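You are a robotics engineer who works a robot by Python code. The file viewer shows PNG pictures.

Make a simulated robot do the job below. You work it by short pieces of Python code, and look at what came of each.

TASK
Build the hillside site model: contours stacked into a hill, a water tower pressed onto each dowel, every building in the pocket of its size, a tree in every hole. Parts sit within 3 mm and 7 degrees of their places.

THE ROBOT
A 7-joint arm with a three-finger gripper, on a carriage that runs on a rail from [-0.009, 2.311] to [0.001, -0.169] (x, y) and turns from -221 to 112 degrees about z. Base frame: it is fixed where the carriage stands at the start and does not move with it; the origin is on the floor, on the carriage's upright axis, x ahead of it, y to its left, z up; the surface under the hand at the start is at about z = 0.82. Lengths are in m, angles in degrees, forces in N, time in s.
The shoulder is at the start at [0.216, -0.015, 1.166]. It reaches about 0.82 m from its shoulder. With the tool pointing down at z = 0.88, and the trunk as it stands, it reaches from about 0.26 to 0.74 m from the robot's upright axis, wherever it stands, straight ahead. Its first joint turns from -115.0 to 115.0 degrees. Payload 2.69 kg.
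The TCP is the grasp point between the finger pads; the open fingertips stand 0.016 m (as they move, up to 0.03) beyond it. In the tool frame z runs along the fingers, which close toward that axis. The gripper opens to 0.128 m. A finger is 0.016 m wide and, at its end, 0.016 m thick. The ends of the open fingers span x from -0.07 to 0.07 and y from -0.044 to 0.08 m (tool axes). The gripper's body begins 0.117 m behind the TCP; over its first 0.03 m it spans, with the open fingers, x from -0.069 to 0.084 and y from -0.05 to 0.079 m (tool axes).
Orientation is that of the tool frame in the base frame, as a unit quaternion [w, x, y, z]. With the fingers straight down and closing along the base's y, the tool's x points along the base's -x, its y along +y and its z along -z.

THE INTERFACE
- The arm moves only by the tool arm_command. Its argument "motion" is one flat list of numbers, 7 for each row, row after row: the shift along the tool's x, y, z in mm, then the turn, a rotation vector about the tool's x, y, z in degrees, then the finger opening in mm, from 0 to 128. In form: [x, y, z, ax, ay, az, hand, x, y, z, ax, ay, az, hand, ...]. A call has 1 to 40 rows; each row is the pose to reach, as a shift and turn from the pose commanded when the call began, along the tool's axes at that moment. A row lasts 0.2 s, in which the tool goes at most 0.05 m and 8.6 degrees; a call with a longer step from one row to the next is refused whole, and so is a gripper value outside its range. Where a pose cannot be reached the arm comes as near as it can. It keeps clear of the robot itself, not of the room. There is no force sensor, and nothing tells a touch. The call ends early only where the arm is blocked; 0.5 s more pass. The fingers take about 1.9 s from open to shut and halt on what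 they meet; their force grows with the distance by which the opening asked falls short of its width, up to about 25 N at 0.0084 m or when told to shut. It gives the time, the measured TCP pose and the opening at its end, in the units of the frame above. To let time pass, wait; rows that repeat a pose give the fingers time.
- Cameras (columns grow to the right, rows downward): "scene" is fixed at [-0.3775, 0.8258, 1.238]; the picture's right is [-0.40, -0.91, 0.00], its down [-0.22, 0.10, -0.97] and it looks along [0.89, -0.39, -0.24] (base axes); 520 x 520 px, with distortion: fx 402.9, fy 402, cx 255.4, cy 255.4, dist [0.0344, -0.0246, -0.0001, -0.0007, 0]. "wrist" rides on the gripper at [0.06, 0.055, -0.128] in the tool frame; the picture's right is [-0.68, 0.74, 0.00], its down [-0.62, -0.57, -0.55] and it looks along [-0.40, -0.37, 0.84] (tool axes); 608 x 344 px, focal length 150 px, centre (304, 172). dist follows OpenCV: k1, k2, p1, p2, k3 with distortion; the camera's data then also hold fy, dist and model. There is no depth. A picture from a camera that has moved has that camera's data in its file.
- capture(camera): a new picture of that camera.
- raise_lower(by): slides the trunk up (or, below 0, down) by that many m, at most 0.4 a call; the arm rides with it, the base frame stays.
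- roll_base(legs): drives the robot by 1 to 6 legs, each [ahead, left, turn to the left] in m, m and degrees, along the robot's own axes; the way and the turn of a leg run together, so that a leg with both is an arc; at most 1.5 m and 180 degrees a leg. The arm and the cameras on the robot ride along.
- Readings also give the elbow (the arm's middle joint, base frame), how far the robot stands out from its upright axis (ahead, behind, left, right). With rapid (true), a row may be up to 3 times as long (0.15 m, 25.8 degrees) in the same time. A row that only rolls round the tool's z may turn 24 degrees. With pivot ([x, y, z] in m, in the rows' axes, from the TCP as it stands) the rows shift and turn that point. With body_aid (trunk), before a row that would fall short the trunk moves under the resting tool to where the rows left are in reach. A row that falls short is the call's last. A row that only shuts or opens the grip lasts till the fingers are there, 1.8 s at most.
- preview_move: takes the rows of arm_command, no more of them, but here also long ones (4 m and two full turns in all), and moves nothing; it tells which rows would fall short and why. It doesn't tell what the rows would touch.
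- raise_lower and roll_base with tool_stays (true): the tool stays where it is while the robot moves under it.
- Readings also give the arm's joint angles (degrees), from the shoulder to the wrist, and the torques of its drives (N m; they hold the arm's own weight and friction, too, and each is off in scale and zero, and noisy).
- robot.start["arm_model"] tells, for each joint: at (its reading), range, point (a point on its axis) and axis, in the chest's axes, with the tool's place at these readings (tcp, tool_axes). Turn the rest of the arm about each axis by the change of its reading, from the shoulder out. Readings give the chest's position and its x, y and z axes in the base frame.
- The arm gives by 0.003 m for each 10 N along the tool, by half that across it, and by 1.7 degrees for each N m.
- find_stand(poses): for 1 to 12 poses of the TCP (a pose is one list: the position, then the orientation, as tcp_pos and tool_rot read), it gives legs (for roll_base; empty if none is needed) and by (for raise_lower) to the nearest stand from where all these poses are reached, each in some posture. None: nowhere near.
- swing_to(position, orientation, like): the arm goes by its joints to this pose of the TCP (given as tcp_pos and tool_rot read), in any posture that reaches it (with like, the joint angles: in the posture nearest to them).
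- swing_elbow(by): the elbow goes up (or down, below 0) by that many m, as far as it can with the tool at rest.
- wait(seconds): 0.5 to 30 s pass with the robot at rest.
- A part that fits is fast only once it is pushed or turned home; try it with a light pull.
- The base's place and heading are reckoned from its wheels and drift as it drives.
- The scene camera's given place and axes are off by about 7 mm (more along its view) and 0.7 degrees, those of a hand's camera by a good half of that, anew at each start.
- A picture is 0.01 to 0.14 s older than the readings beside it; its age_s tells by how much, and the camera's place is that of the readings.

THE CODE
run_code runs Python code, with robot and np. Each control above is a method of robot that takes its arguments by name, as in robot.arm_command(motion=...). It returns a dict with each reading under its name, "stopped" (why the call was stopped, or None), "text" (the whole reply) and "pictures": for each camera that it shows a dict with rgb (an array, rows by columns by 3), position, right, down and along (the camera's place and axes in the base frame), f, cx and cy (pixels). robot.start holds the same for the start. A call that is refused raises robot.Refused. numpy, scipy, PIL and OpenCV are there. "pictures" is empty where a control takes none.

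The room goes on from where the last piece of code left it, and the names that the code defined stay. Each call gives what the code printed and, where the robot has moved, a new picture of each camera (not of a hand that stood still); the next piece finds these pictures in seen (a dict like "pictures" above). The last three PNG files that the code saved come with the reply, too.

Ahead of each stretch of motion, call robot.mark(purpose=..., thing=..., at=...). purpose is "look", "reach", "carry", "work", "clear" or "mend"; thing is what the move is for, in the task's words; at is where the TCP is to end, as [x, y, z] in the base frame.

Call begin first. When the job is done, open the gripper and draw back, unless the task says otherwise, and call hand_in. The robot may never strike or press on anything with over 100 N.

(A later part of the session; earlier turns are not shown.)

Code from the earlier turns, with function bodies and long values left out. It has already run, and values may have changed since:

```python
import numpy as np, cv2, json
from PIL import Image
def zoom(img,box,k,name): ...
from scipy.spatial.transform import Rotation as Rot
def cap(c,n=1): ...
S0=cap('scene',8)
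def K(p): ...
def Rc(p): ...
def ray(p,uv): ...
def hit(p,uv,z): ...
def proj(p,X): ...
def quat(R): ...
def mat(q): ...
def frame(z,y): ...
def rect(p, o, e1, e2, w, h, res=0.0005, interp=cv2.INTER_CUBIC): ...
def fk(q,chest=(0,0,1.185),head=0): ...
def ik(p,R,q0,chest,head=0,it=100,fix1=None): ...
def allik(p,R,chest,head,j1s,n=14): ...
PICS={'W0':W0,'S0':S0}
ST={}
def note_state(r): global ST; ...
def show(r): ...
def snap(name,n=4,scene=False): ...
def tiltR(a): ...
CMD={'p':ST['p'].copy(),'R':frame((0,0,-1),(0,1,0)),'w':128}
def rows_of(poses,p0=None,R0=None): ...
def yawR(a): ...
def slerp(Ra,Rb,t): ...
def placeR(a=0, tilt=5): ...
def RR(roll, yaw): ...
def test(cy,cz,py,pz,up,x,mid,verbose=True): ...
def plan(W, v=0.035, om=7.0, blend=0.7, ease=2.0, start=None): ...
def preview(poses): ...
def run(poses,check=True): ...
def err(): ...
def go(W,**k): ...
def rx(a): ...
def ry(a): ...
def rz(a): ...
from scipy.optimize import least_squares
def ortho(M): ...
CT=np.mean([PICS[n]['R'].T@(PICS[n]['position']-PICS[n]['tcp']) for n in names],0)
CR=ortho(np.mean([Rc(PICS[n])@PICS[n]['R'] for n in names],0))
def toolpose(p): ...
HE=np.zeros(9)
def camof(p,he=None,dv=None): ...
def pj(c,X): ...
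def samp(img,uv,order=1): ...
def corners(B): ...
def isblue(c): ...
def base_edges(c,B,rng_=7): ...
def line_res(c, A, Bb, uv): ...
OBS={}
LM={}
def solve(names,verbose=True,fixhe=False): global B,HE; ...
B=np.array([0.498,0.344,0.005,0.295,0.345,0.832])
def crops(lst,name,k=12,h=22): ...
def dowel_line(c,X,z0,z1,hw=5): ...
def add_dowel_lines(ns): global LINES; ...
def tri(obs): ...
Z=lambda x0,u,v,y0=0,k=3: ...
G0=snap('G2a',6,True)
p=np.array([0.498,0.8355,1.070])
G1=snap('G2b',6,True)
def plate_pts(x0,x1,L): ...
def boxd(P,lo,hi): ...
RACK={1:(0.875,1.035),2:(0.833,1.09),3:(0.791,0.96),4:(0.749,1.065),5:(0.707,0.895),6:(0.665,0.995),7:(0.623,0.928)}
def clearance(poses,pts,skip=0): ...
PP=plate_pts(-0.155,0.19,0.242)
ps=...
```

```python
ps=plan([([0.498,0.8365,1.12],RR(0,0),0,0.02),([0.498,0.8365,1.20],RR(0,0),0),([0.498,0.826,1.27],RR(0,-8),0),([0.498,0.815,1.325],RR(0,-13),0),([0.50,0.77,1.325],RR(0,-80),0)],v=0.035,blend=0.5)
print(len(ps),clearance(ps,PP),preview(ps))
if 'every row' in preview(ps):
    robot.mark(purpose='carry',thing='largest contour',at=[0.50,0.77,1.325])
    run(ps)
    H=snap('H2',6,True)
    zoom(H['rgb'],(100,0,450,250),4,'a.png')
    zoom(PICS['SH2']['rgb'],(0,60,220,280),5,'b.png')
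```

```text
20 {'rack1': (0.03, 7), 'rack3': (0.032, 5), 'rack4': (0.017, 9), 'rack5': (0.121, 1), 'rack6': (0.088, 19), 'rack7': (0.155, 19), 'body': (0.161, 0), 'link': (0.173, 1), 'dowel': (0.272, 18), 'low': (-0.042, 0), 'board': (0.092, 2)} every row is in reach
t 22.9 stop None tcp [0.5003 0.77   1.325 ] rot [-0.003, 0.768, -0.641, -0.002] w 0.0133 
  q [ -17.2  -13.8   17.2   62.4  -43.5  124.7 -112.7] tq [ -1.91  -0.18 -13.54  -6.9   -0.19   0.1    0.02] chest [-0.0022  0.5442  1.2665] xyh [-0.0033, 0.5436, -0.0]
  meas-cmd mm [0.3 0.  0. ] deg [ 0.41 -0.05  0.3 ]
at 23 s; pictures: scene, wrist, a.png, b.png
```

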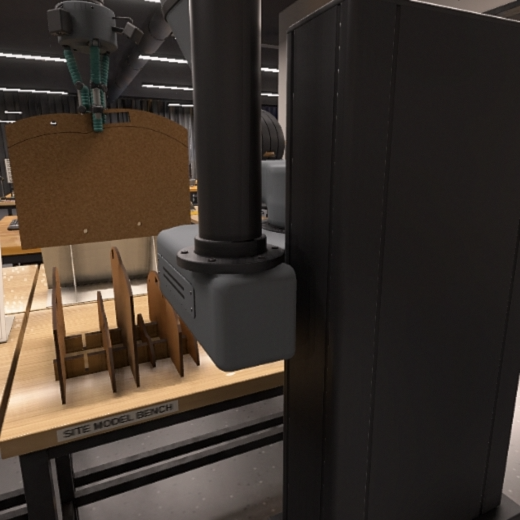

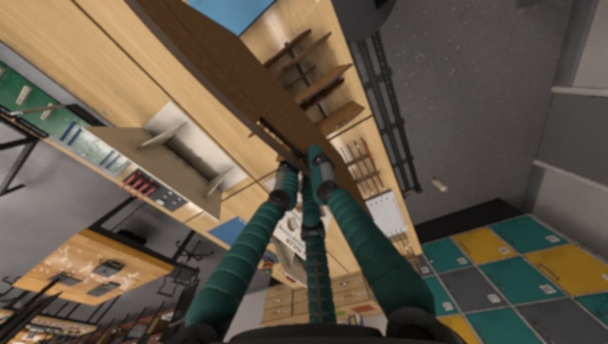

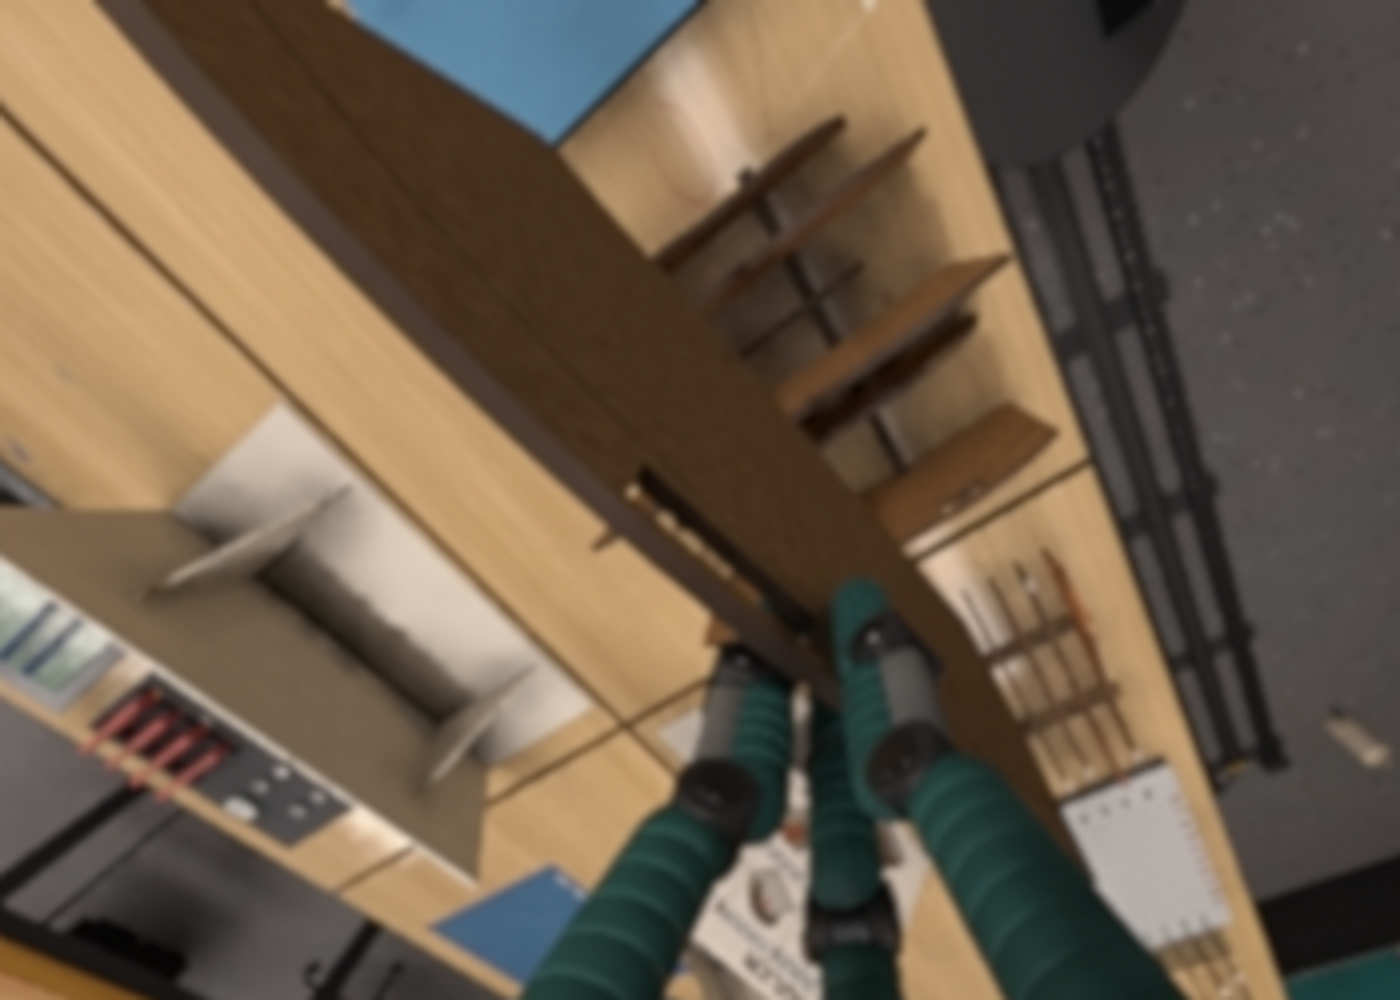

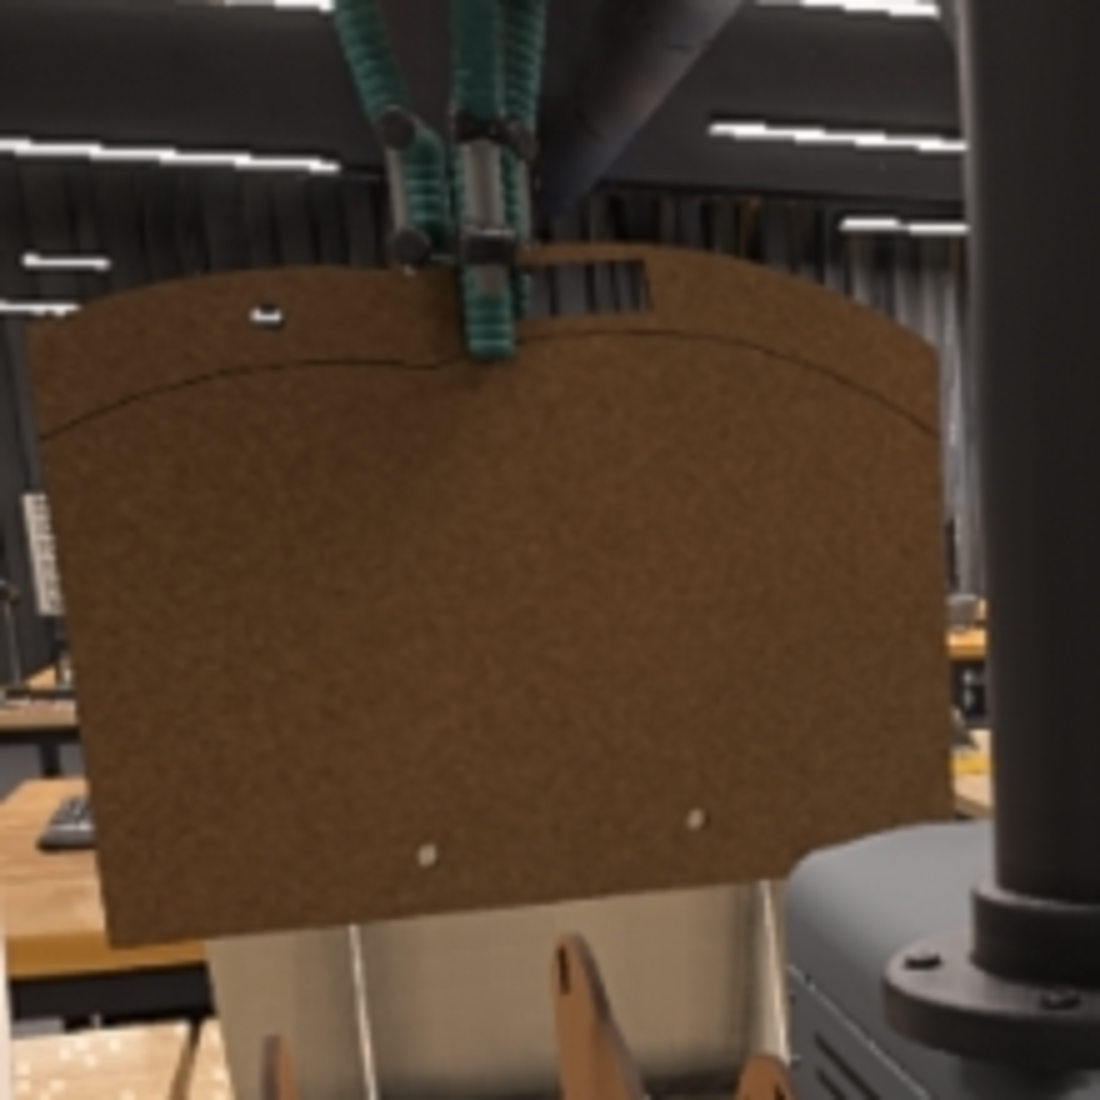

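```python
SC=np.zeros(6)
def scam(p,x=None):
    x=SC if x is None else x
    C=ortho(Rc(S0))@Rot.from_rotvec(x[3:]).as_matrix().T
    return dict(rgb=p['rgb'],position=S0['position']+x[:3],right=C[0],down=C[1],along=C[2],f=S0['f'],fy=S0['fy'],cx=S0['cx'],cy=S0['cy'],dist=S0['dist'])
def edge_pts(img,pa,pb,fn,n=30,rng_=3,f0=0.08,f1=0.92):
    pa=np.array(pa,float); pb=np.array(pb,float); t=(pb-pa)/np.linalg.norm(pb-pa); nn=np.array([-t[1],t[0]]); ss=np.arange(-rng_-2,rng_+2.01,.25); out=[]
    for f in np.linspace(f0,f1,n):
        u=pa+(pb-pa)*f; b=fn(samp(img,u+ss[:,None]*nn)); g=np.abs(np.gradient(b)); i=8+int(np.argmax(g[8:-8]))
        bb=b[i-8:i+9]
        if abs(bb[0]-bb[-1])<12: continue
        out.append(u+nn*(ss[i-8]+np.trapezoid((bb-bb[-1])/(bb[0]-bb[-1]),dx=.25)))
    return np.array(out)
bl=lambda c:c[...,2]-c[...,0]
cs=[(208.0,311.0),(251.0,355.0),(376.3,327.8),(312.8,293.7)]
SE=[edge_pts(S0['rgb'],cs[k],cs[(k+1)%4],(lambda c:c[...,2]) if k<2 else bl) for k in range(4)]
def undist(uv):
    return cv2.undistortPoints(np.array(uv,float).reshape(-1,1,2),K(S0),S0['dist']).reshape(-1,2)
def sline_res(c,A,Bb,uv):
    n=undist(uv); a=Rc(c)@(A-c['position']); b=Rc(c)@(Bb-c['position']); l=np.cross(a,b); l/=np.hypot(l[0],l[1]); return (n@l[:2]+l[2])*402.5
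crops([(S0['rgb'],(252,298),[]),(S0['rgb'],(285,292),[]),(S0['rgb'],(65,398),[]),(PICS['SH2']['rgb'],(85,231),[]),(PICS['SH2']['rgb'],(139,224),[]),(PICS['SH2']['rgb'],(98,122),[])],'a.png',k=14,h=15)
def fit_scene(extra=None):
    global SC
    C=corners(B)
    def res(x):
        c=scam(S0,x); out=[x/np.array([.01]*3+[.012]*3)]
        for k in range(4): out.append(np.clip(sline_res(c,C[k],C[(k+1)%4],SE[k]),-2e9,2e9)/0.3*np.sqrt(3/len(SE[k])))
        for X,uv,sg in SP: out.append((proj(c,X)-uv)/sg)
        return np.concatenate(out)
    r=least_squares(res,SC,x_scale=1e-3,loss='soft_l1'); SC=r.x; print('scene',SC[:3]*1e3,np.degrees(SC[3:]),'cost',2*r.cost, 'sd',np.sqrt(np.diag(np.linalg.inv(r.jac.T@r.jac)))*1e3)
    for X,uv,sg in SP: print('  ',proj(scam(S0),X)-uv)
SP=[]; fit_scene(); c=scam(S0)
print(proj(c,[LM['dL'],LM['dR']]))
print(hit(c,[(20+220/5,200+1020/5),(20+350/5,200+990/5),(20+473/5,200+963/5),(20+590/5,200+935/5),(20+672/5,200+833/5),(20+810/5,200+883/5),(20+892/5,200+827/5)],0.83))
cH=camof(PICS['H2']); cS=scam(PICS['SH2'])
im=rect(cS,cH['t']+cH['R']@np.array([-0.17,0.008,-0.04]),cH['R'][:,0],cH['R'][:,2],0.38,0.30,0.0004); Image.fromarray(np.clip(im*1.6,0,255).astype(np.uint8)).save('b.png')
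```

```text
scene [4.0336 6.4823 4.3598] [ 0.0853 -0.7106 -0.6895] cost 4.513234412517452 sd [4.4707 4.4652 5.0067 3.4444 2.8343 4.9523]
[[251.6833 288.5458]
 [284.6718 282.149 ]]
[[0.3429 0.876  0.83  ]
 [0.343  0.834  0.83  ]
 [0.3421 0.7924 0.83  ]
 [0.343  0.7508 0.83  ]
 [0.4081 0.7081 0.83  ]
 [0.3442 0.6667 0.83  ]
 [0.3736 0.6246 0.83  ]]
at 23 s; pictures: a.png, b.png
```

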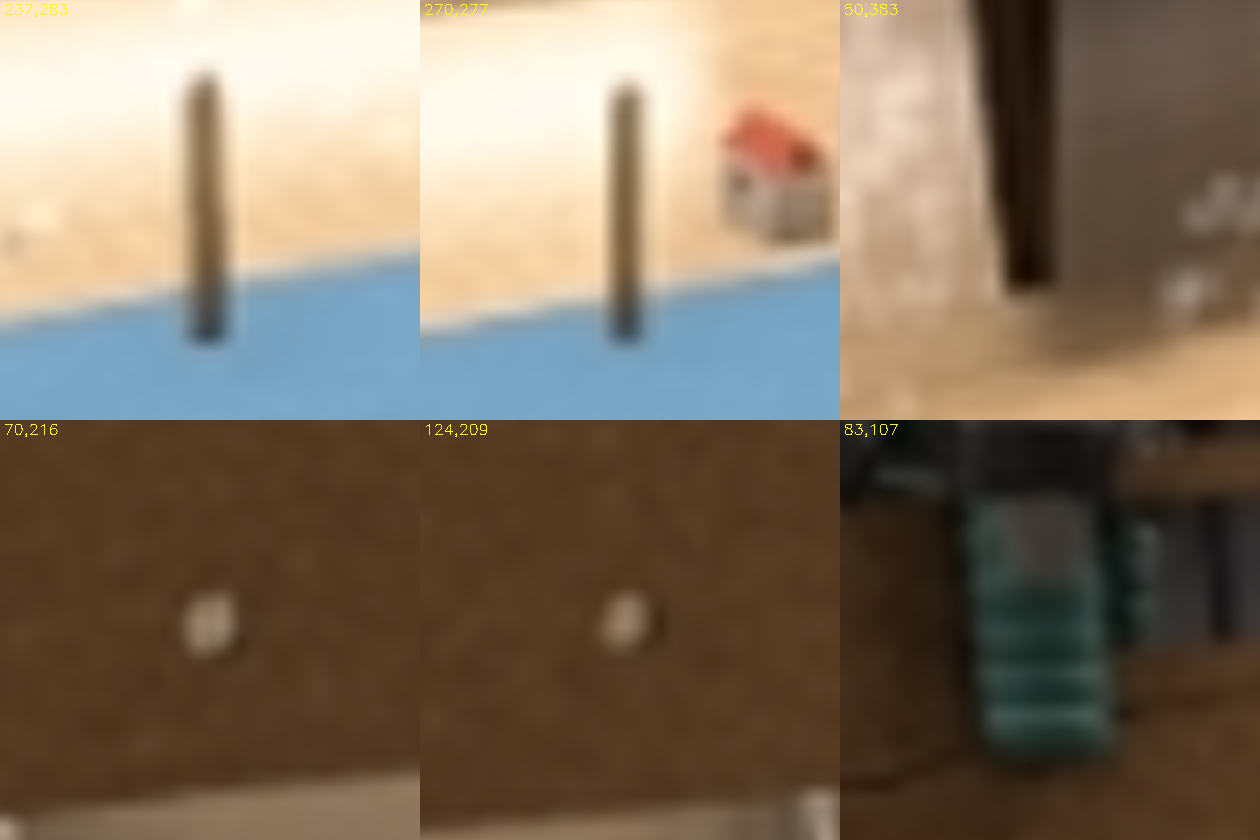

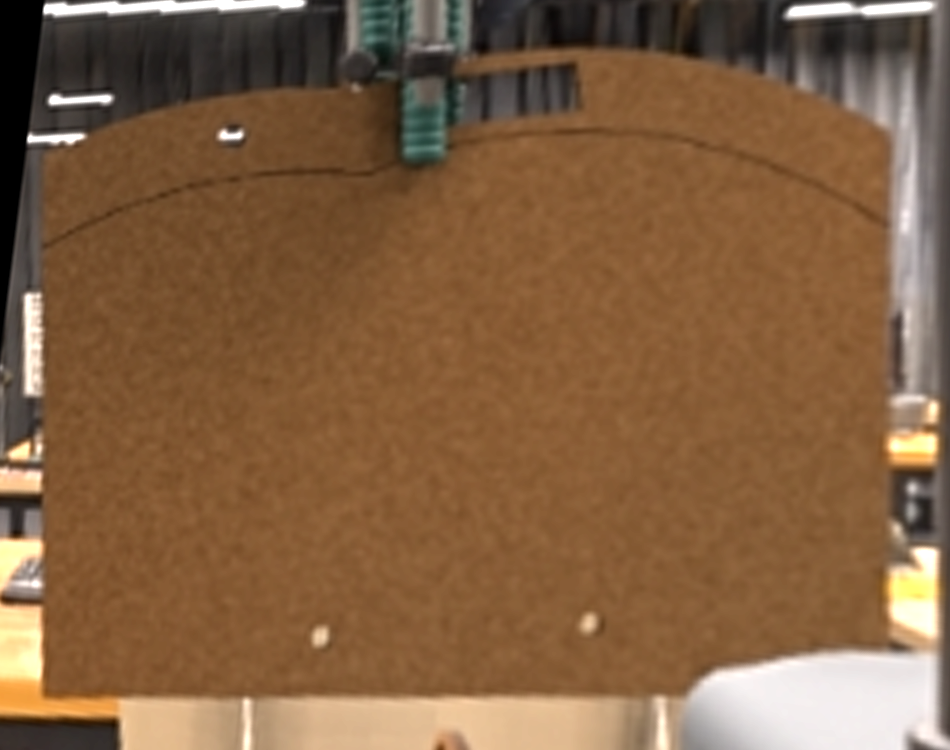

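```python
ps=plan([([0.54,0.54,1.28],RR(0,-150),0),([0.49,0.35,1.15],RR(32,-205),0),([0.425,0.315,1.03],RR(68,-250),0),([0.403,0.330,0.975],RR(85,-270),0)],v=0.035,om=6.5,blend=1.5,ease=3)
print(len(ps),clearance(ps,PP),preview(ps))
if 'every row' in preview(ps) and len(ps)<=40:
    robot.mark(purpose='carry',thing='largest contour',at=[0.403,0.330,0.975])
    run(ps)
    H=snap('P2a',6,True)
    zoom(H['rgb'],(50,0,558,344),3,'a.png')
```

```text
37 {'rack1': (0.038, 3), 'rack3': (0.098, 7), 'rack4': (0.004, 5), 'rack5': (0.115, 26), 'rack6': (0.046, 11), 'rack7': (0.027, 27), 'body': (0.104, 21), 'link': (0.043, 25), 'dowel': (0.047, 28), 'low': (0.052, 26), 'board': (0.093, 20)} would fall short: row 34, 35, 36, 37 (row 34: the arm would meet the robot's body; short by 0.003 m and 66.0 degrees; another posture of the arm reaches the last pose; with body_aid the robot looks for a place from which the rows are in reach)
at 23 s; pictures: scene, wrist
```

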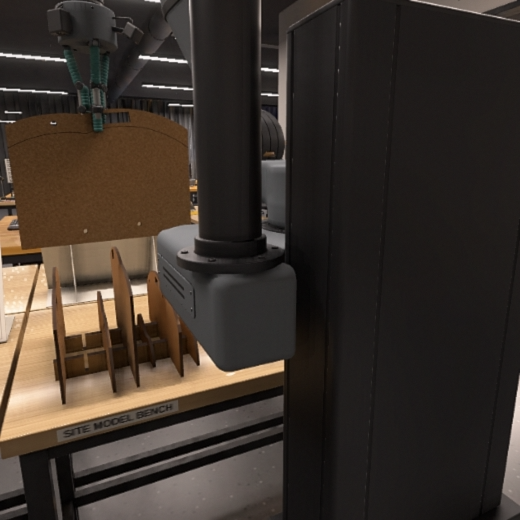

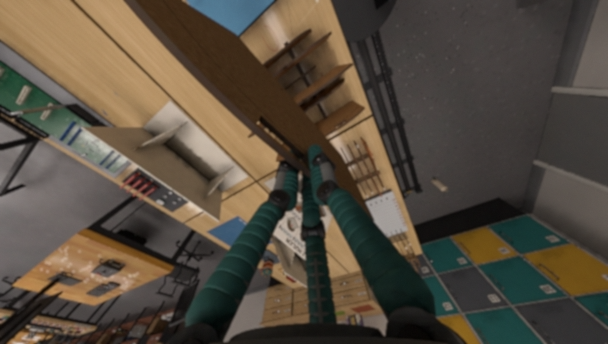

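```python
def transit(hover,Rh):
    return plan([([0.53,0.64,1.325],RR(0,-120),0),([0.55,0.47,1.26],RR(3,-165),0),([0.51,0.31,1.14],RR(32,-210),0),([0.445,0.285,1.01],RR(68,-250),0),(hover,Rh,0)],v=0.038,om=6.8,blend=1.3,ease=3)
for hv,roll in (([0.403,0.330,0.955],85),([0.403,0.330,0.94],85),([0.403,0.330,0.93],85),([0.403,0.330,0.95],88),([0.42,0.31,0.96],85),([0.44,0.330,0.965],85)):
    ps=transit(hv,RR(roll,-270)); print(hv,roll,len(ps),{k:v for k,v in clearance(ps,PP).items() if v[0]<0.05},preview(ps)[:130])
```

```text
[0.403, 0.33, 0.955] 85 36 {'rack1': (0.048, 0), 'rack4': (0.014, 7), 'dowel': (0.029, 27), 'low': (0.038, 26)} would fall short: row 33, 34, 35, 36 (row 33: joint 2, 5 at its end (1 is at the shoulder); short by 0.007 m and 110.0 degrees; an
[0.403, 0.33, 0.94] 85 36 {'rack1': (0.048, 0), 'rack4': (0.014, 7), 'dowel': (0.029, 27), 'low': (0.038, 26)} would fall short: row 33, 34, 35, 36 (row 33: joint 2, 5 at its end (1 is at the shoulder); short by 0.008 m and 110.0 degrees; an
[0.403, 0.33, 0.93] 85 36 {'rack1': (0.048, 0), 'rack4': (0.014, 7), 'dowel': (0.021, 34), 'low': (0.038, 26)} would fall short: row 33, 34, 35, 36 (row 33: joint 4, 5 at its end (1 is at the shoulder); short by 0.004 m and 67.0 degrees; ano
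[0.403, 0.33, 0.95] 88 36 {'rack1': (0.048, 0), 'rack4': (0.012, 7), 'dowel': (0.029, 27), 'low': (0.038, 26)} would fall short: row 33, 34, 35, 36 (row 33: joint 2, 5 at its end (1 is at the shoulder); short by 0.007 m and 110.0 degrees; an
[0.42, 0.31, 0.96] 85 36 {'rack1': (0.048, 0), 'rack4': (0.014, 7), 'dowel': (0.029, 27), 'low': (0.038, 26)} would fall short: row 33, 34, 35, 36 (row 33: joint 5 at its end (1 is at the shoulder); short by 0.003 m and 71.0 degrees; anothe
[0.44, 0.33, 0.965] 85 36 {'rack1': (0.048, 0), 'rack4': (0.014, 7), 'dowel': (0.029, 27), 'low': (0.038, 26)} would fall short: row 33, 34, 35, 36 (row 33: joint 2, 5 at its end (1 is at the shoulder); short by 0.005 m and 105.0 degrees; an
at 23 s; pictures: scene, wrist
```

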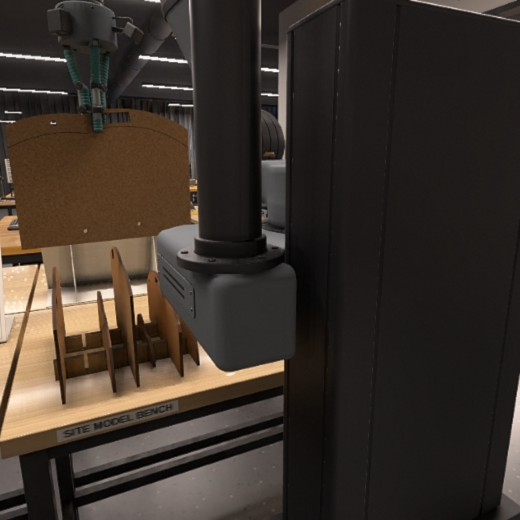

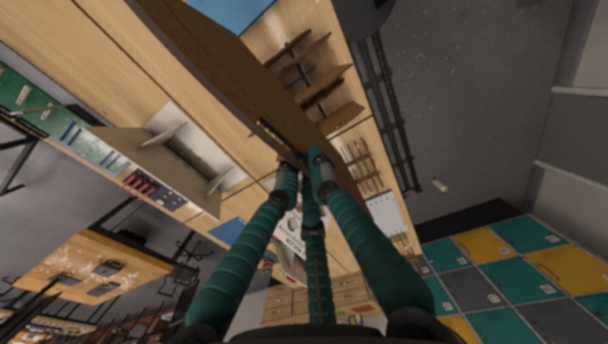

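```python
def rows_of(poses,p0=None,R0=None):
    p0=CMD['p'] if p0 is None else p0; R0=CMD['R'] if R0 is None else R0
    out=[]; prev=np.zeros(3)
    for p,R,w in poses:
        rv=np.degrees(Rot.from_matrix(R0.T@R).as_rotvec()); a=np.linalg.norm(rv)
        if a>1e-6:
            alt=rv*(a-360)/a
            if np.linalg.norm(alt-prev)<np.linalg.norm(rv-prev): rv=alt
        prev=rv
        out+=list(R0.T@(np.array(p)-p0)*1000)+list(rv)+[float(w)]
    return [float(x) for x in out]
for hv,roll in (([0.403,0.330,0.975],85),([0.403,0.330,0.955],85),([0.403,0.330,0.94],85)):
    ps=transit(hv,RR(roll,-270)); print(hv,roll,len(ps),{k:v for k,v in clearance(ps,PP).items() if v[0]<0.05},preview(ps)[:130])
    ps+=plan([([0.403,0.330,0.862],RR(85,-270),0),([0.345,0.330,0.867],RR(85,-270),24)],start=ps[-1]); print(preview(ps)[:130])
```

```text
[0.403, 0.33, 0.975] 85 36 {'rack1': (0.048, 0), 'rack4': (0.014, 7), 'dowel': (0.029, 27), 'low': (0.038, 26)} every row is in reach
every row is in reach
[0.403, 0.33, 0.955] 85 36 {'rack1': (0.048, 0), 'rack4': (0.014, 7), 'dowel': (0.029, 27), 'low': (0.038, 26)} every row is in reach
every row is in reach
[0.403, 0.33, 0.94] 85 36 {'rack1': (0.048, 0), 'rack4': (0.014, 7), 'dowel': (0.029, 27), 'low': (0.038, 26)} every row is in reach
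every row is in reach
at 23 s; pictures: scene, wrist
```

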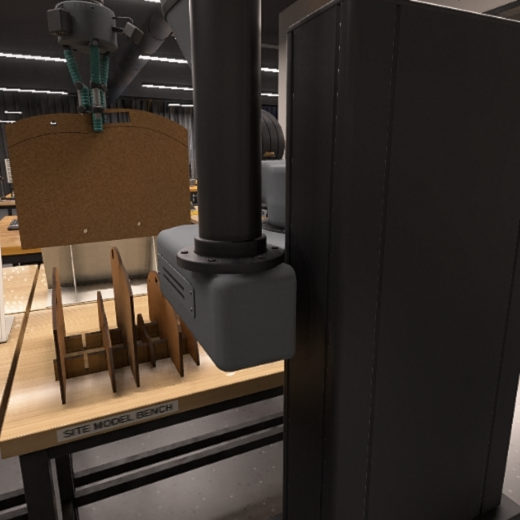

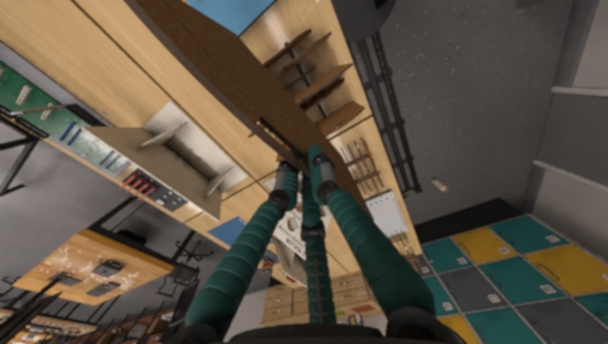

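```python
ps=plan([([0.53,0.63,1.33],RR(0,-120),0),([0.55,0.46,1.28],RR(3,-165),0),([0.51,0.31,1.165],RR(32,-210),0),([0.445,0.29,1.04],RR(68,-250),0),([0.403,0.330,0.975],RR(85,-270),0)],v=0.038,om=6.5,blend=1.3,ease=3)
print(len(ps),{k:v for k,v in clearance(ps,PP).items() if v[0]<0.06},preview(ps)[:130])
robot.mark(purpose='carry',thing='largest contour',at=[0.403,0.330,0.975])
if run(ps):
    H=snap('P2a',6,True)
    zoom(H['rgb'],(50,0,558,344),3,'a.png')
```

```text
37 {'rack1': (0.048, 0), 'rack4': (0.018, 0), 'dowel': (0.056, 28)} every row is in reach
t 30.9 stop None tcp [0.4036 0.3293 0.9731] rot [0.478, 0.521, 0.525, 0.473] w 0.0133 
  q [  23.4   93.8   94.   123.1   47.4   82.5 -149. ] tq [ -0.94  -0.63 -10.58   5.16  -2.43   1.03   0.05] chest [-0.002   0.5435  1.2628] xyh [-0.0033, 0.5436, -0.0]
  meas-cmd mm [ 0.6 -0.7 -1.9] deg [-0.52  0.45 -0.03]
at 31 s; pictures: scene, wrist, a.png
```

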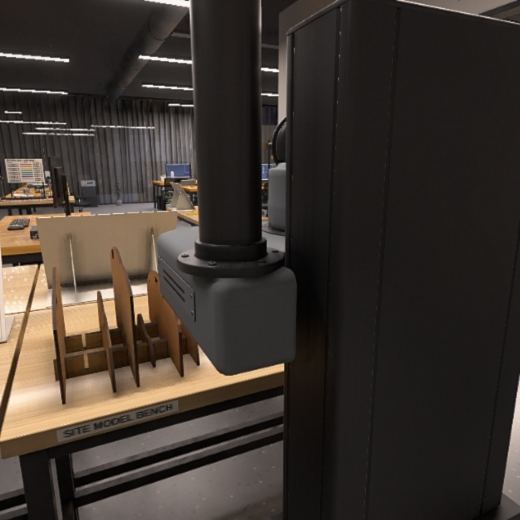

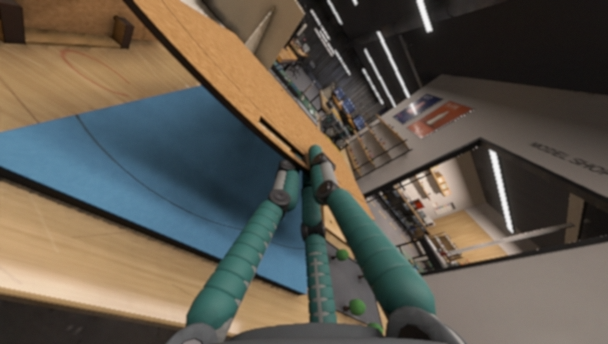

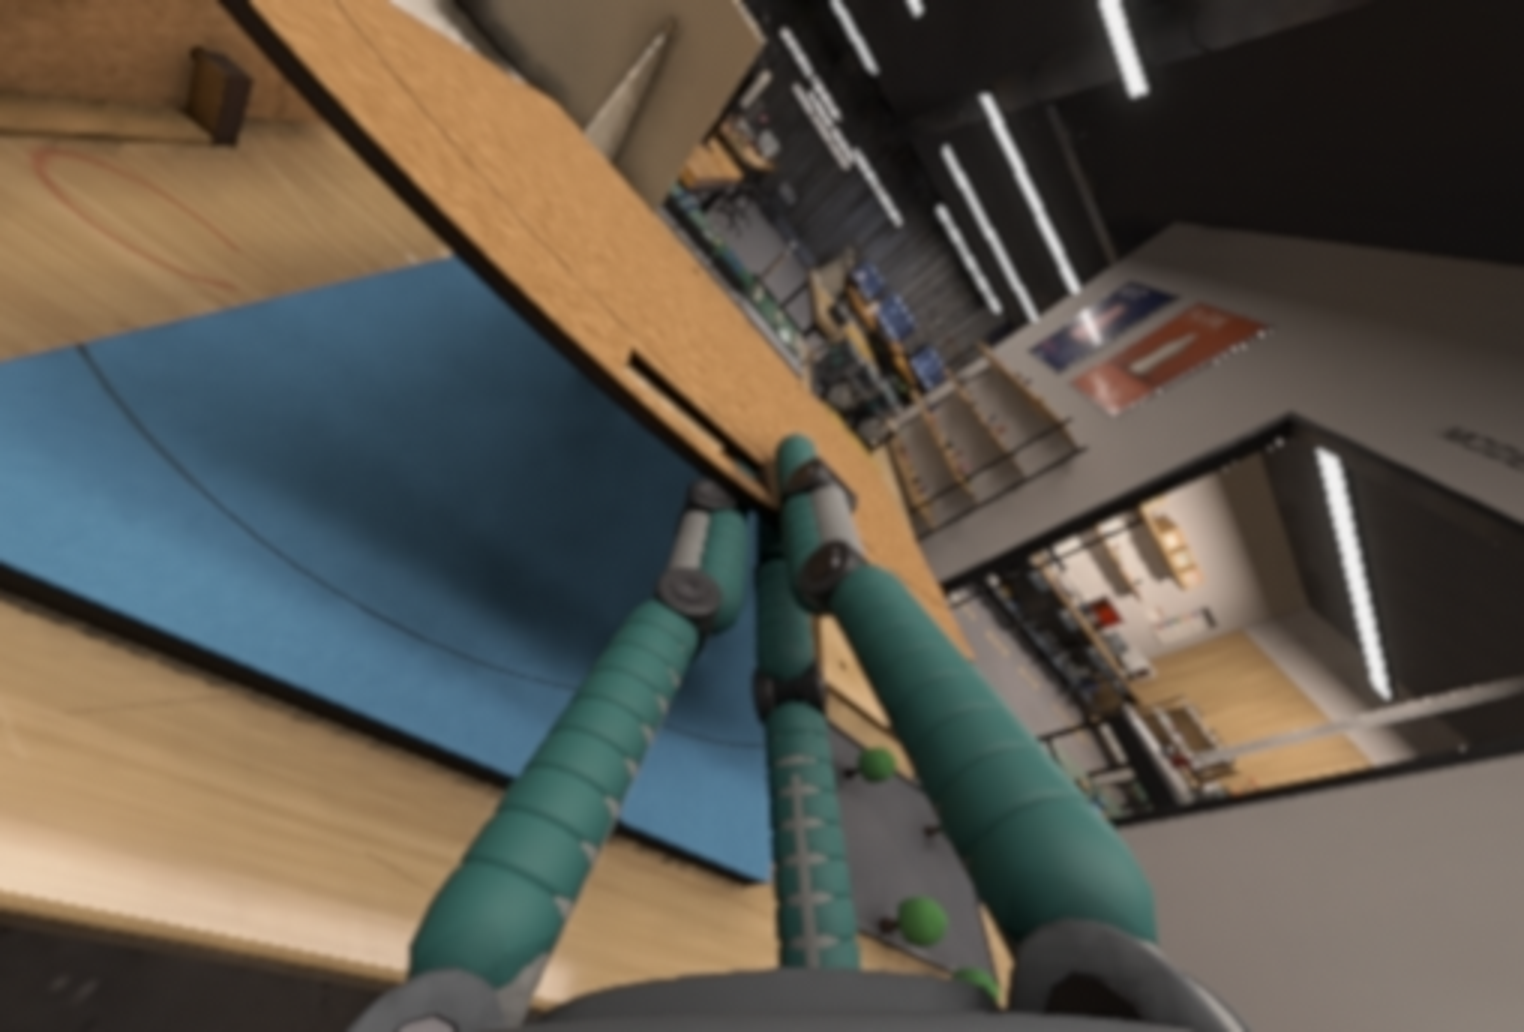

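```python
names=['W0','W1','V1','V2','V3','V4','V5','G2a','H2','P2a']
for it in range(2):
    for n in names: OBS[n]=base_edges(camof(PICS[n]),B,6)
    solve(names,it==1)
for n in names:
    c=camof(PICS[n]); C=corners(B); o=OBS[n]
    if len(o): print(n,[(k,int((o[:,0]==k).sum()),float(line_res(c,C[k],C[(k+1)%4],o[o[:,0]==k,1:]).mean().round(2))) for k in range(4) if (o[:,0]==k).sum()>2])
def toolcam(p):
    C=Rot.from_rotvec(HE[3:6]).as_matrix()@CR
    return dict(rgb=p['rgb'],position=CT+HE[:3],right=C[0],down=C[1],along=C[2],f=150.4+HE[8],cx=303.5+HE[6],cy=171.5+HE[7])
tc=toolcam(PICS['P2a'])
X=np.array([[0.186,0.008,0.24],[-0.153,0.008,0.24],[0.186,0.008,0.05],[-0.153,0.008,0.03],[0.066,0.008,0.211],[-0.042,0.008,0.216]])
uv=pj(tc,X); print(uv)
crops([(PICS[n]['rgb'],u,uv) for n in ('G2b','H2','P2a') for u in (uv[0],uv[4]*.5+uv[5]*.5,uv[1]+[10,15])],'a.png',k=7,h=30)
```

```text
cost 42.87120218539921 
HE mm [ 2.7139 -0.3222 -0.0635] deg [-0.0877 -0.1518 -0.4005] [ 0.0636 -0.3079 -0.2257] 
 sd [0.5931 0.7527 0.5948] [0.0853 0.0885 0.0755] [0.2904 0.323  0.2333]
B [0.4981 0.3453 0.0011 0.291  0.3419 0.8388] sd [0.3801 0.3721 1.5529 0.5209 0.7144 0.6631]
dR [0.6186 0.2883 0.8978] sd [0.8379 0.7649 1.689 ]
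dL [0.6144 0.3957 0.8945] sd [0.8011 0.4164 2.    ]
W0 [-0.84  0.48 -0.  ] [ 0.   -0.    0.16] 33
W1 [-0.91  0.11  0.19] [-0.01  0.01  0.11] 144
V1 [-0.03  0.08 -0.  ] [0.01 0.01 0.01] 185
V2 [ 0.09 -0.09 -0.59] [-0.01 -0.03  0.02] 92
V3 [0.   0.18 0.4 ] [ 0.04  0.01 -0.1 ] 109
V4 [-0.1   0.04  0.04] [0.   0.02 0.01] 83
V5 [-0.26 -0.1   0.2 ] [-0.06  0.06 -0.06] 41
G2a [ 0.28  0.04 -0.19] [ 0.05 -0.05  0.06] 27
H2 [ 0.   -0.13  0.04] [-0.04  0.    0.  ] 18
P2a [ 0.04 -0.03 -0.01] [-0.02  0.01  0.04] 79
W0 [(2, 17, 0.01), (3, 16, 0.0)]
W1 [(0, 25, -0.01), (1, 27, -0.01), (2, 50, -0.13), (3, 42, 0.0)]
V1 [(0, 50, -0.05), (1, 50, 0.01), (2, 40, -0.04), (3, 45, 0.07)]
V2 [(0, 27, 0.13), (2, 24, 0.06), (3, 41, -0.03)]
V3 [(0, 29, -0.29), (1, 42, 0.02), (3, 38, -0.03)]
V4 [(0, 49, -0.01), (1, 31, -0.04), (3, 3, 0.0)]
V5 [(0, 21, 0.03), (1, 20, -0.1)]
G2a [(0, 14, -0.01), (1, 13, 0.09)]
H2 [(0, 18, 0.04)]
P2a [(0, 44, -0.06), (1, 34, 0.08)]
[[237.6369  34.0823]
 [343.6392 155.4762]
 [148.3716 -19.6029]
 [374.391  216.9034]
 [284.1042  90.1563]
 [318.5668 128.8023]]
at 31 s; pictures: a.png
```

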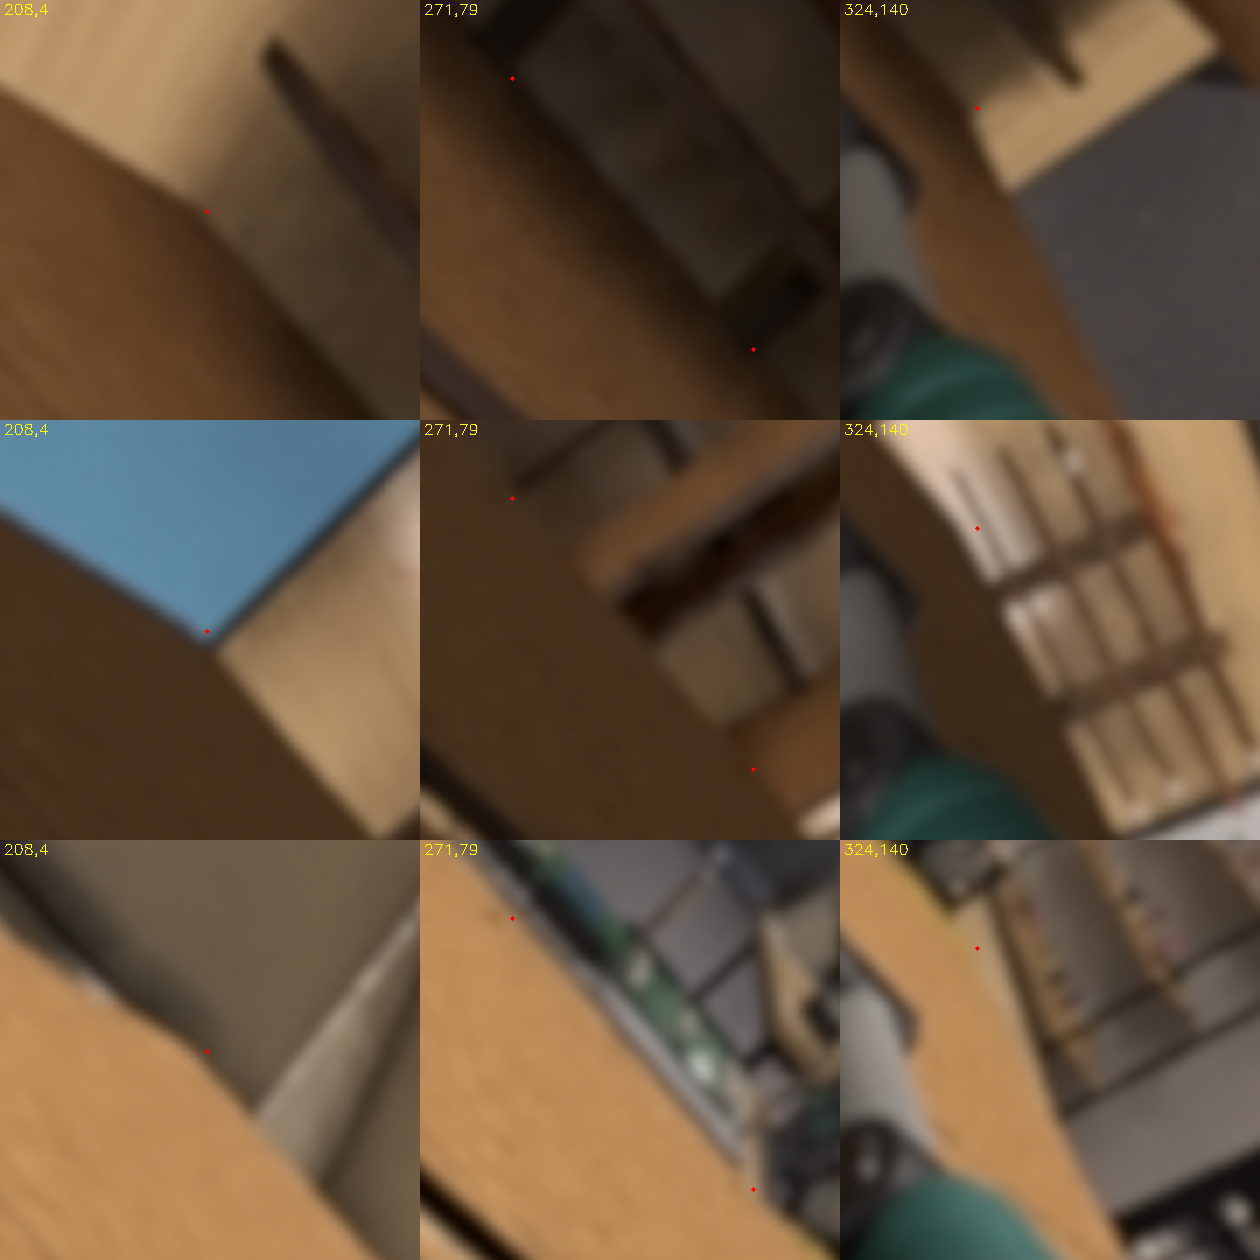

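```python
# plate frame: u along back edge (0 = base centre), v from back edge, top face n=0.  pose in tool: (u0,y0,L,pitch,roll,yaw)
def plate2tool(X,g):
    X=np.array(X,float).reshape(-1,2); P=np.c_[X[:,0]+g[0],np.zeros(len(X)),g[2]-X[:,1]]
    return P@Rot.from_rotvec(g[3:6]).as_matrix().T+[0,g[1],0]
HOLE=np.array([[0.0500,0.0289],[-0.0575,0.0245]])
def col_edges(c,A,Bb,inward,n=40,rng_=4):
    ss=np.arange(-rng_-2.5,rng_+2.51,.25); out=[]
    for f in np.linspace(0.03,0.97,n):
        X=A+(Bb-A)*f
        if (X-c['position'])@c['along']<0.03: continue
        u,u2,u3=pj(c,[X,X+(Bb-A)*.01,X+inward])
        if not(5<u[0]<603 and 5<u[1]<339): continue
        t=u2-u; t/=np.linalg.norm(t); nn=np.array([-t[1],t[0]]); nn*=-np.sign(nn@(u3-u))
        col=samp(c['rgb'],u+ss[:,None]*nn); ci=col[:3].mean(0)
        if not(ci[0]>ci[1]*1.2 and ci[1]>ci[2]*1.25): continue
        d=np.linalg.norm(col-ci,axis=1); k=np.argmax(d>max(14,0.12*ci[0]))
        if k<4 or k>len(ss)-14: continue
        a=max(k-5,0); b=k+11; co=col[b]; ci=col[a]; dd=co-ci
        if np.linalg.norm(dd)<45: continue
        w=(col[a:b+1]-ci)@dd/(dd@dd)
        if w.max()>1.1: continue
        out.append(u+nn*(ss[a]+np.trapezoid(1-w,dx=.25)))
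    return np.array(out).reshape(-1,2)
def fit_plate(p,g0,sg,vside=(0.2,0.2),hw=0.170,pts=[],ur=None):
    tc=toolcam(p); g=np.array(g0,float)
    ur=(hw,-hw) if ur is None else ur
    segs=[((ur[0],0),(ur[1],0),(0,0,-.01))]
    if vside[0]>0: segs.append(((hw,0),(hw,vside[0]),(-.01,0,0)))
    if vside[1]>0: segs.append(((-hw,0),(-hw,vside[1]),(.01,0,0)))
    for it in range(2):
        E=[col_edges(tc,*plate2tool([a,b],g),np.array(i),rng_=4-2*it) for a,b,i in segs]
        def res(x):
            out=[(x-g0)/np.array(sg)]
            for (a,b,i),e in zip(segs,E):
                if len(e)>1:
                    r=line_res(tc,*plate2tool([a,b],x),e)/0.25; out.append(np.sign(r)*np.sqrt(2*(np.sqrt(1+r*r)-1))*np.sqrt(4/max(len(e),4)))
            for X,uv,sd in pts: out.append((pj(tc,plate2tool(X,x))[0]-uv)/sd)
            return np.concatenate(out)
        r=least_squares(res,g,x_scale=1e-3); g=r.x
    cov=np.linalg.inv(r.jac.T@r.jac)
    print('g',(g[:3]*1e3).round(1),np.degrees(g[3:]).round(2),'n',[len(e) for e in E],'cost',round(2*r.cost,1),'holes',(plate2tool(HOLE,g)*1e3).round(1).tolist(),'px',pj(tc,plate2tool(HOLE,g)).round(1).tolist())
    return g
g0=np.array([0.0165,0.008,0.240,0,0,0]); sg=[.001,.002,.001,.03,.004,.02]
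for n in ('G2b','H2','P2a'): g=fit_plate(PICS[n],g0,sg)
P=cap('wrist',30); im=P['rgb'].astype(float)
def enh(img,ctr,h,k,lo,hi,marks=()):
    u,v=int(round(ctr[0])),int(round(ctr[1])); M=np.array([[k,0,-(u-h)*k],[0,k,-(v-h)*k]],float)
    g_=cv2.warpAffine(img.astype(np.float32),M,(2*h*k,2*h*k),flags=cv2.INTER_CUBIC); g_=np.clip((g_[...,0]-lo)/(hi-lo)*255,0,255).astype(np.uint8); g_=np.dstack([g_]*3)
    for m in marks: cv2.circle(g_,(int(round((m[0]-u+h)*k)),int(round((m[1]-v+h)*k))),3,(255,0,0),-1)
    cv2.putText(g_,f'{u-h},{v-h}',(3,14),0,0.5,(255,255,0),1)
    return g_
hp=pj(toolcam(P),plate2tool(HOLE,g))
Image.fromarray(np.hstack([enh(im,h,12,24,160,205,hp) for h in hp])).save('a.png')
```

```text
g [ 16.8   6.8 240.2] [0.36 0.09 0.55] n [2, 28, 12] cost 6.8 holes [[67.2, 6.1, 211.2], [-40.3, 5.0, 215.7]] px [[283.0, 90.4], [317.1, 129.2]]
g [ 16.7   6.8 240.2] [0.69 0.04 0.52] n [19, 28, 34] cost 9.1 holes [[66.8, 4.8, 211.3], [-40.6, 3.8, 215.7]] px [[282.7, 91.0], [316.8, 129.6]]
g [ 17.2   7.2 239.6] [ 0.25  0.09 -0.1 ] n [37, 27, 37] cost 46.9 holes [[67.5, 6.1, 210.6], [-39.9, 6.3, 215.2]] px [[282.9, 90.3], [317.5, 128.8]]
at 31 s; pictures: a.png
```

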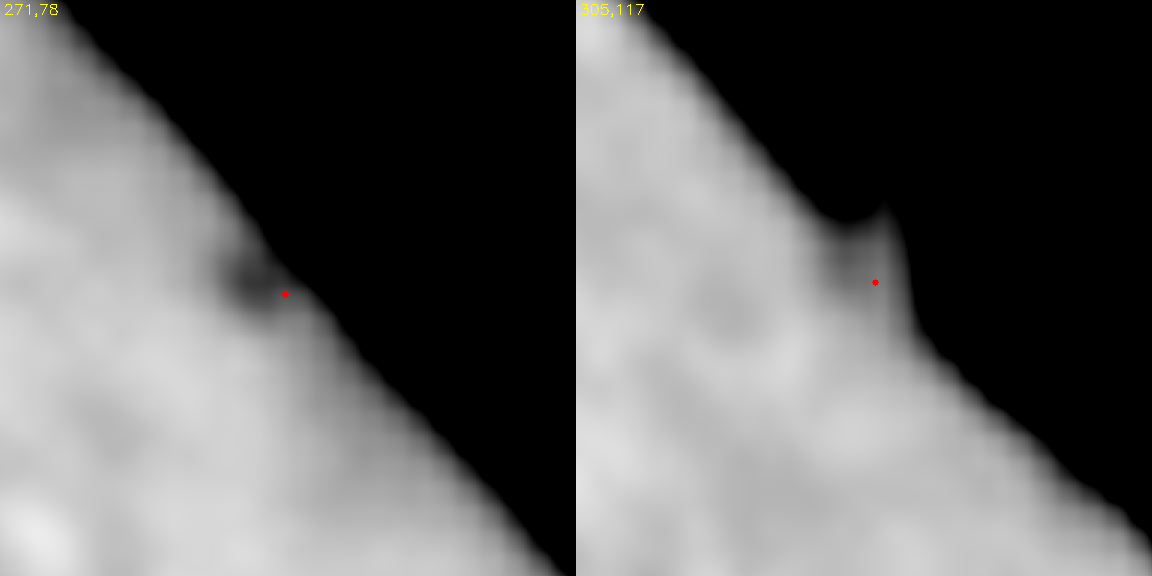

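```python
PICS['P2a']['rgb']=P['rgb']
def hp_(img):
    g=np.log(img.astype(np.float32).sum(-1)+10); return cv2.GaussianBlur(g,(0,0),0.8)-cv2.GaussianBlur(g,(0,0),3)
ims=[]
for n in ('G2b','H2','P2a'):
    h=hp_(PICS[n]['rgb'])[0:170,130:340]; ims.append(cv2.resize(np.clip(128+h*4000,0,255).astype(np.uint8),None,fx=3,fy=3,interpolation=cv2.INTER_CUBIC))
Image.fromarray(np.vstack([np.hstack(ims[:2]),np.hstack([ims[2],ims[2]*0])])).save('a.png')
def shift(a,b,ctr,h=7,m=3):
    A=cv2.getRectSubPix(a,(2*h+1,2*h+1),tuple(map(float,ctr))); best=(-1,0,0)
    for du in np.arange(-m,m+.01,.2):
        for dv in np.arange(-m,m+.01,.2):
            Bb=cv2.getRectSubPix(b,(2*h+1,2*h+1),(float(ctr[0]+du),float(ctr[1]+dv))); c=np.corrcoef(A.ravel(),Bb.ravel())[0,1]
            if c>best[0]: best=(round(float(c),2),round(float(du),1),round(float(dv),1))
    return best
hs={n:hp_(PICS[n]['rgb']) for n in ('G2b','H2','P2a')}
for X in [(0.13,0.19),(0.12,0.16),(0.10,0.17),(0.08,0.17),(0.06,0.17),(0.04,0.17),(0.02,0.17),(0.11,0.13),(0.06,0.13)]:
    u=pj(tc,plate2tool(X,g))[0]; print(X,u.round(0),shift(hs['G2b'],hs['H2'],u,6),shift(hs['G2b'],hs['P2a'],u,6),shift(hs['H2'],hs['P2a'],u,6))
```

```text
(0.13, 0.19) [196.  32.] (0.97, 0.0, 0.0) (0.97, -0.6, 0.4) (0.97, -0.4, 0.8)
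(0.12, 0.16) [222.  47.] (0.89, -0.4, 0.0) (0.86, -0.8, 0.6) (0.95, -0.2, 0.8)
(0.1, 0.17) [234.  64.] (0.83, -0.2, 0.0) (0.86, -0.8, 0.4) (0.97, -0.4, 0.4)
(0.08, 0.17) [250.  80.] (0.85, -0.2, 0.0) (0.89, -0.6, 0.6) (0.9, -0.4, 0.6)
(0.06, 0.17) [264.  94.] (0.55, 0.2, 0.2) (0.41, 0.4, 1.0) (0.78, -0.2, 0.8)
(0.04, 0.17) [277. 108.] (0.31, -0.4, 0.0) (0.35, -0.8, 0.0) (0.79, -0.6, 0.8)
(0.02, 0.17) [289. 120.] (0.34, -0.4, 0.4) (0.27, -0.4, 0.2) (0.84, 0.0, 0.4)
(0.11, 0.13) [239.  58.] (0.71, -0.8, -0.6) (0.36, -0.6, 0.8) (0.4, 0.2, 1.6)
(0.06, 0.13) [270.  91.] (0.32, -0.6, -0.6) (-0.06, 0.0, 3.0) (0.67, -0.4, 0.8)
at 31 s; pictures: a.png
```

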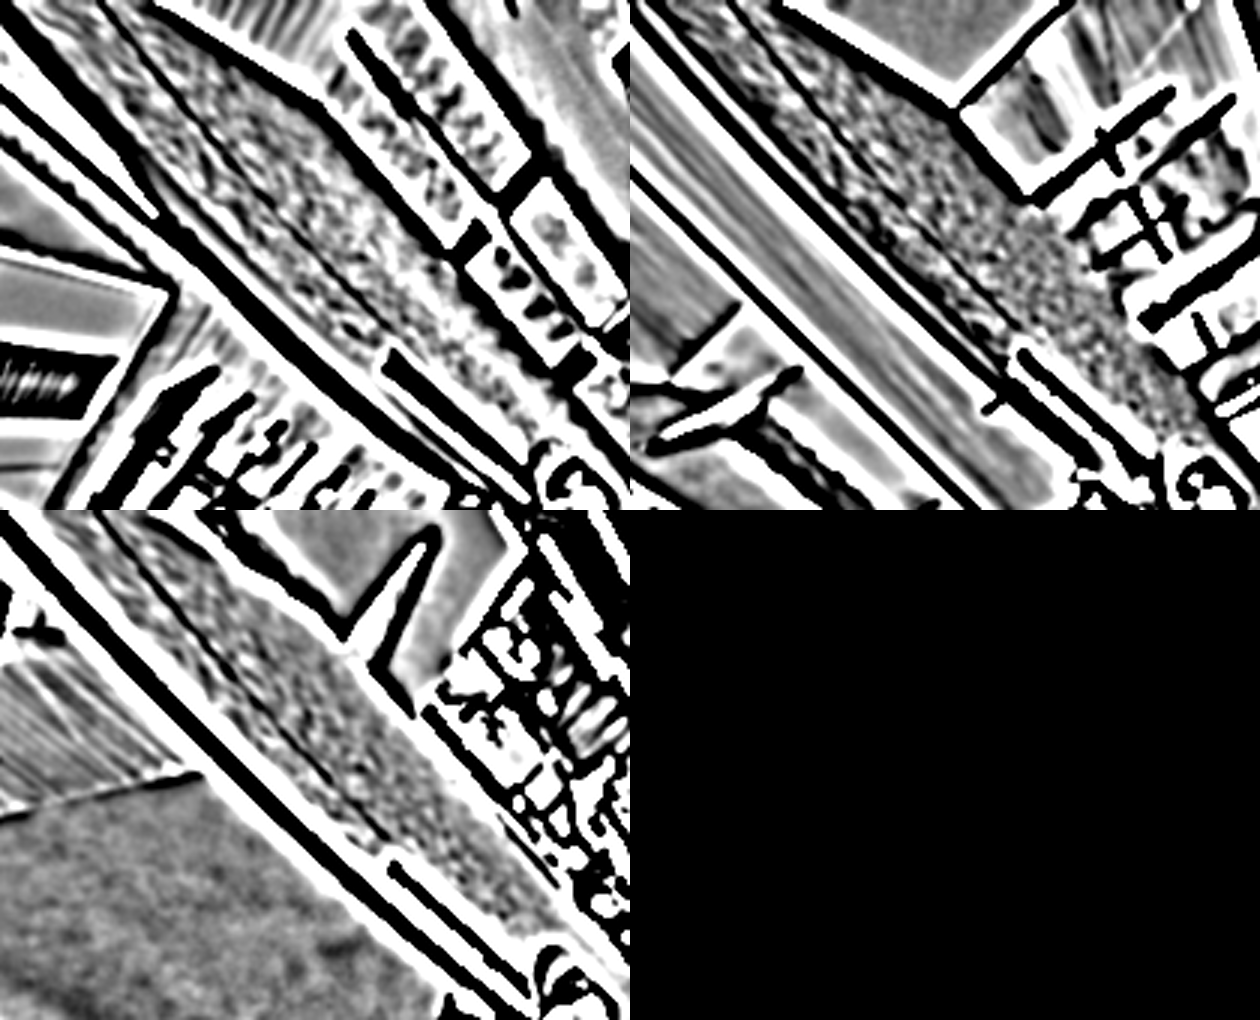

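```python
def bias(p):
    c=camof(p); return c['t']-CMD['p'], c['R']@CMD['R'].T
def cmd_for(t,R,b): return np.array(t)-b[0], b[1].T@R
DM=lambda:(LM['dL']+LM['dR'])/2
def place_target(hm,zmid,theta,yaw=0.1):
    R=RR(90-theta,-270+yaw); d=DM().copy(); d[2]=zmid
    return d-R@np.array(hm),R
def report(p,holes):
    c=camof(p); Hw=c['t']+np.array(holes)@c['R'].T
    print('  hole-dowel mm L',((Hw[0]-LM['dL'])*1e3).round(1),'R',((Hw[1]-LM['dR'])*1e3).round(1),'tcp',c['t'])
HT=np.array([[0.0686,0.002,0.2110],[-0.0389,0.002,0.2155]]); hm=HT.mean(0)
b=bias(PICS['P2a']); print(b[0],np.degrees(Rot.from_matrix(b[1]).as_rotvec()))
t,R=place_target(hm,0.9035,5.0); print(t)
robot.mark(purpose='carry',thing='largest contour',at=[float(x) for x in t])
go([(*cmd_for(t,R,b),0)],v=0.02)
H=snap('P2b',10); OBS['P2b']=base_edges(camof(H),B,5); report(H,HT)
names+=['P2b']; solve(names,False); print(PICS['P2b']['dv']*1e3,HE[:3]*1e3,LM); report(H,HT)
zoom(H['rgb'],(50,0,558,344),3,'a.png')
```

```text
[-0.0004 -0.0007 -0.002 ] [-0.4244  0.5106  0.0472]
[0.4039 0.3268 0.9201]
t 32.4 stop None tcp [0.4057 0.3283 0.9221] rot [0.477, 0.521, 0.518, 0.483] w 0.0133 
  q [  25.5   90.8  104.5  109.6   45.4   85.2 -146. ] tq [ -0.98  -0.19 -10.45   4.78  -2.26   1.11   0.06] chest [-0.002   0.5438  1.2628] xyh [-0.0033, 0.5436, -0.0]
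  meas-cmd mm [1.4 0.8 0. ] deg [0.1  0.04 0.1 ]
  hole-dowel mm L [ 1.5  2.  13.7] R [2.4 1.9 8.9] tcp [0.4058 0.3278 0.922 ]
[-0.6436 -0.3327 -0.175  -1.0644  0.4546 -0.604 ] [ 2.6785 -0.6073 -0.5094] {'dR': array([0.6188, 0.2887, 0.8982]), 'dL': array([0.6146, 0.3961, 0.8947])}
  hole-dowel mm L [ 0.8  1.1 13.2] R [1.5 1.  8.3] tcp [0.4052 0.3275 0.9219]
at 32 s; pictures: scene, wrist, a.png
```

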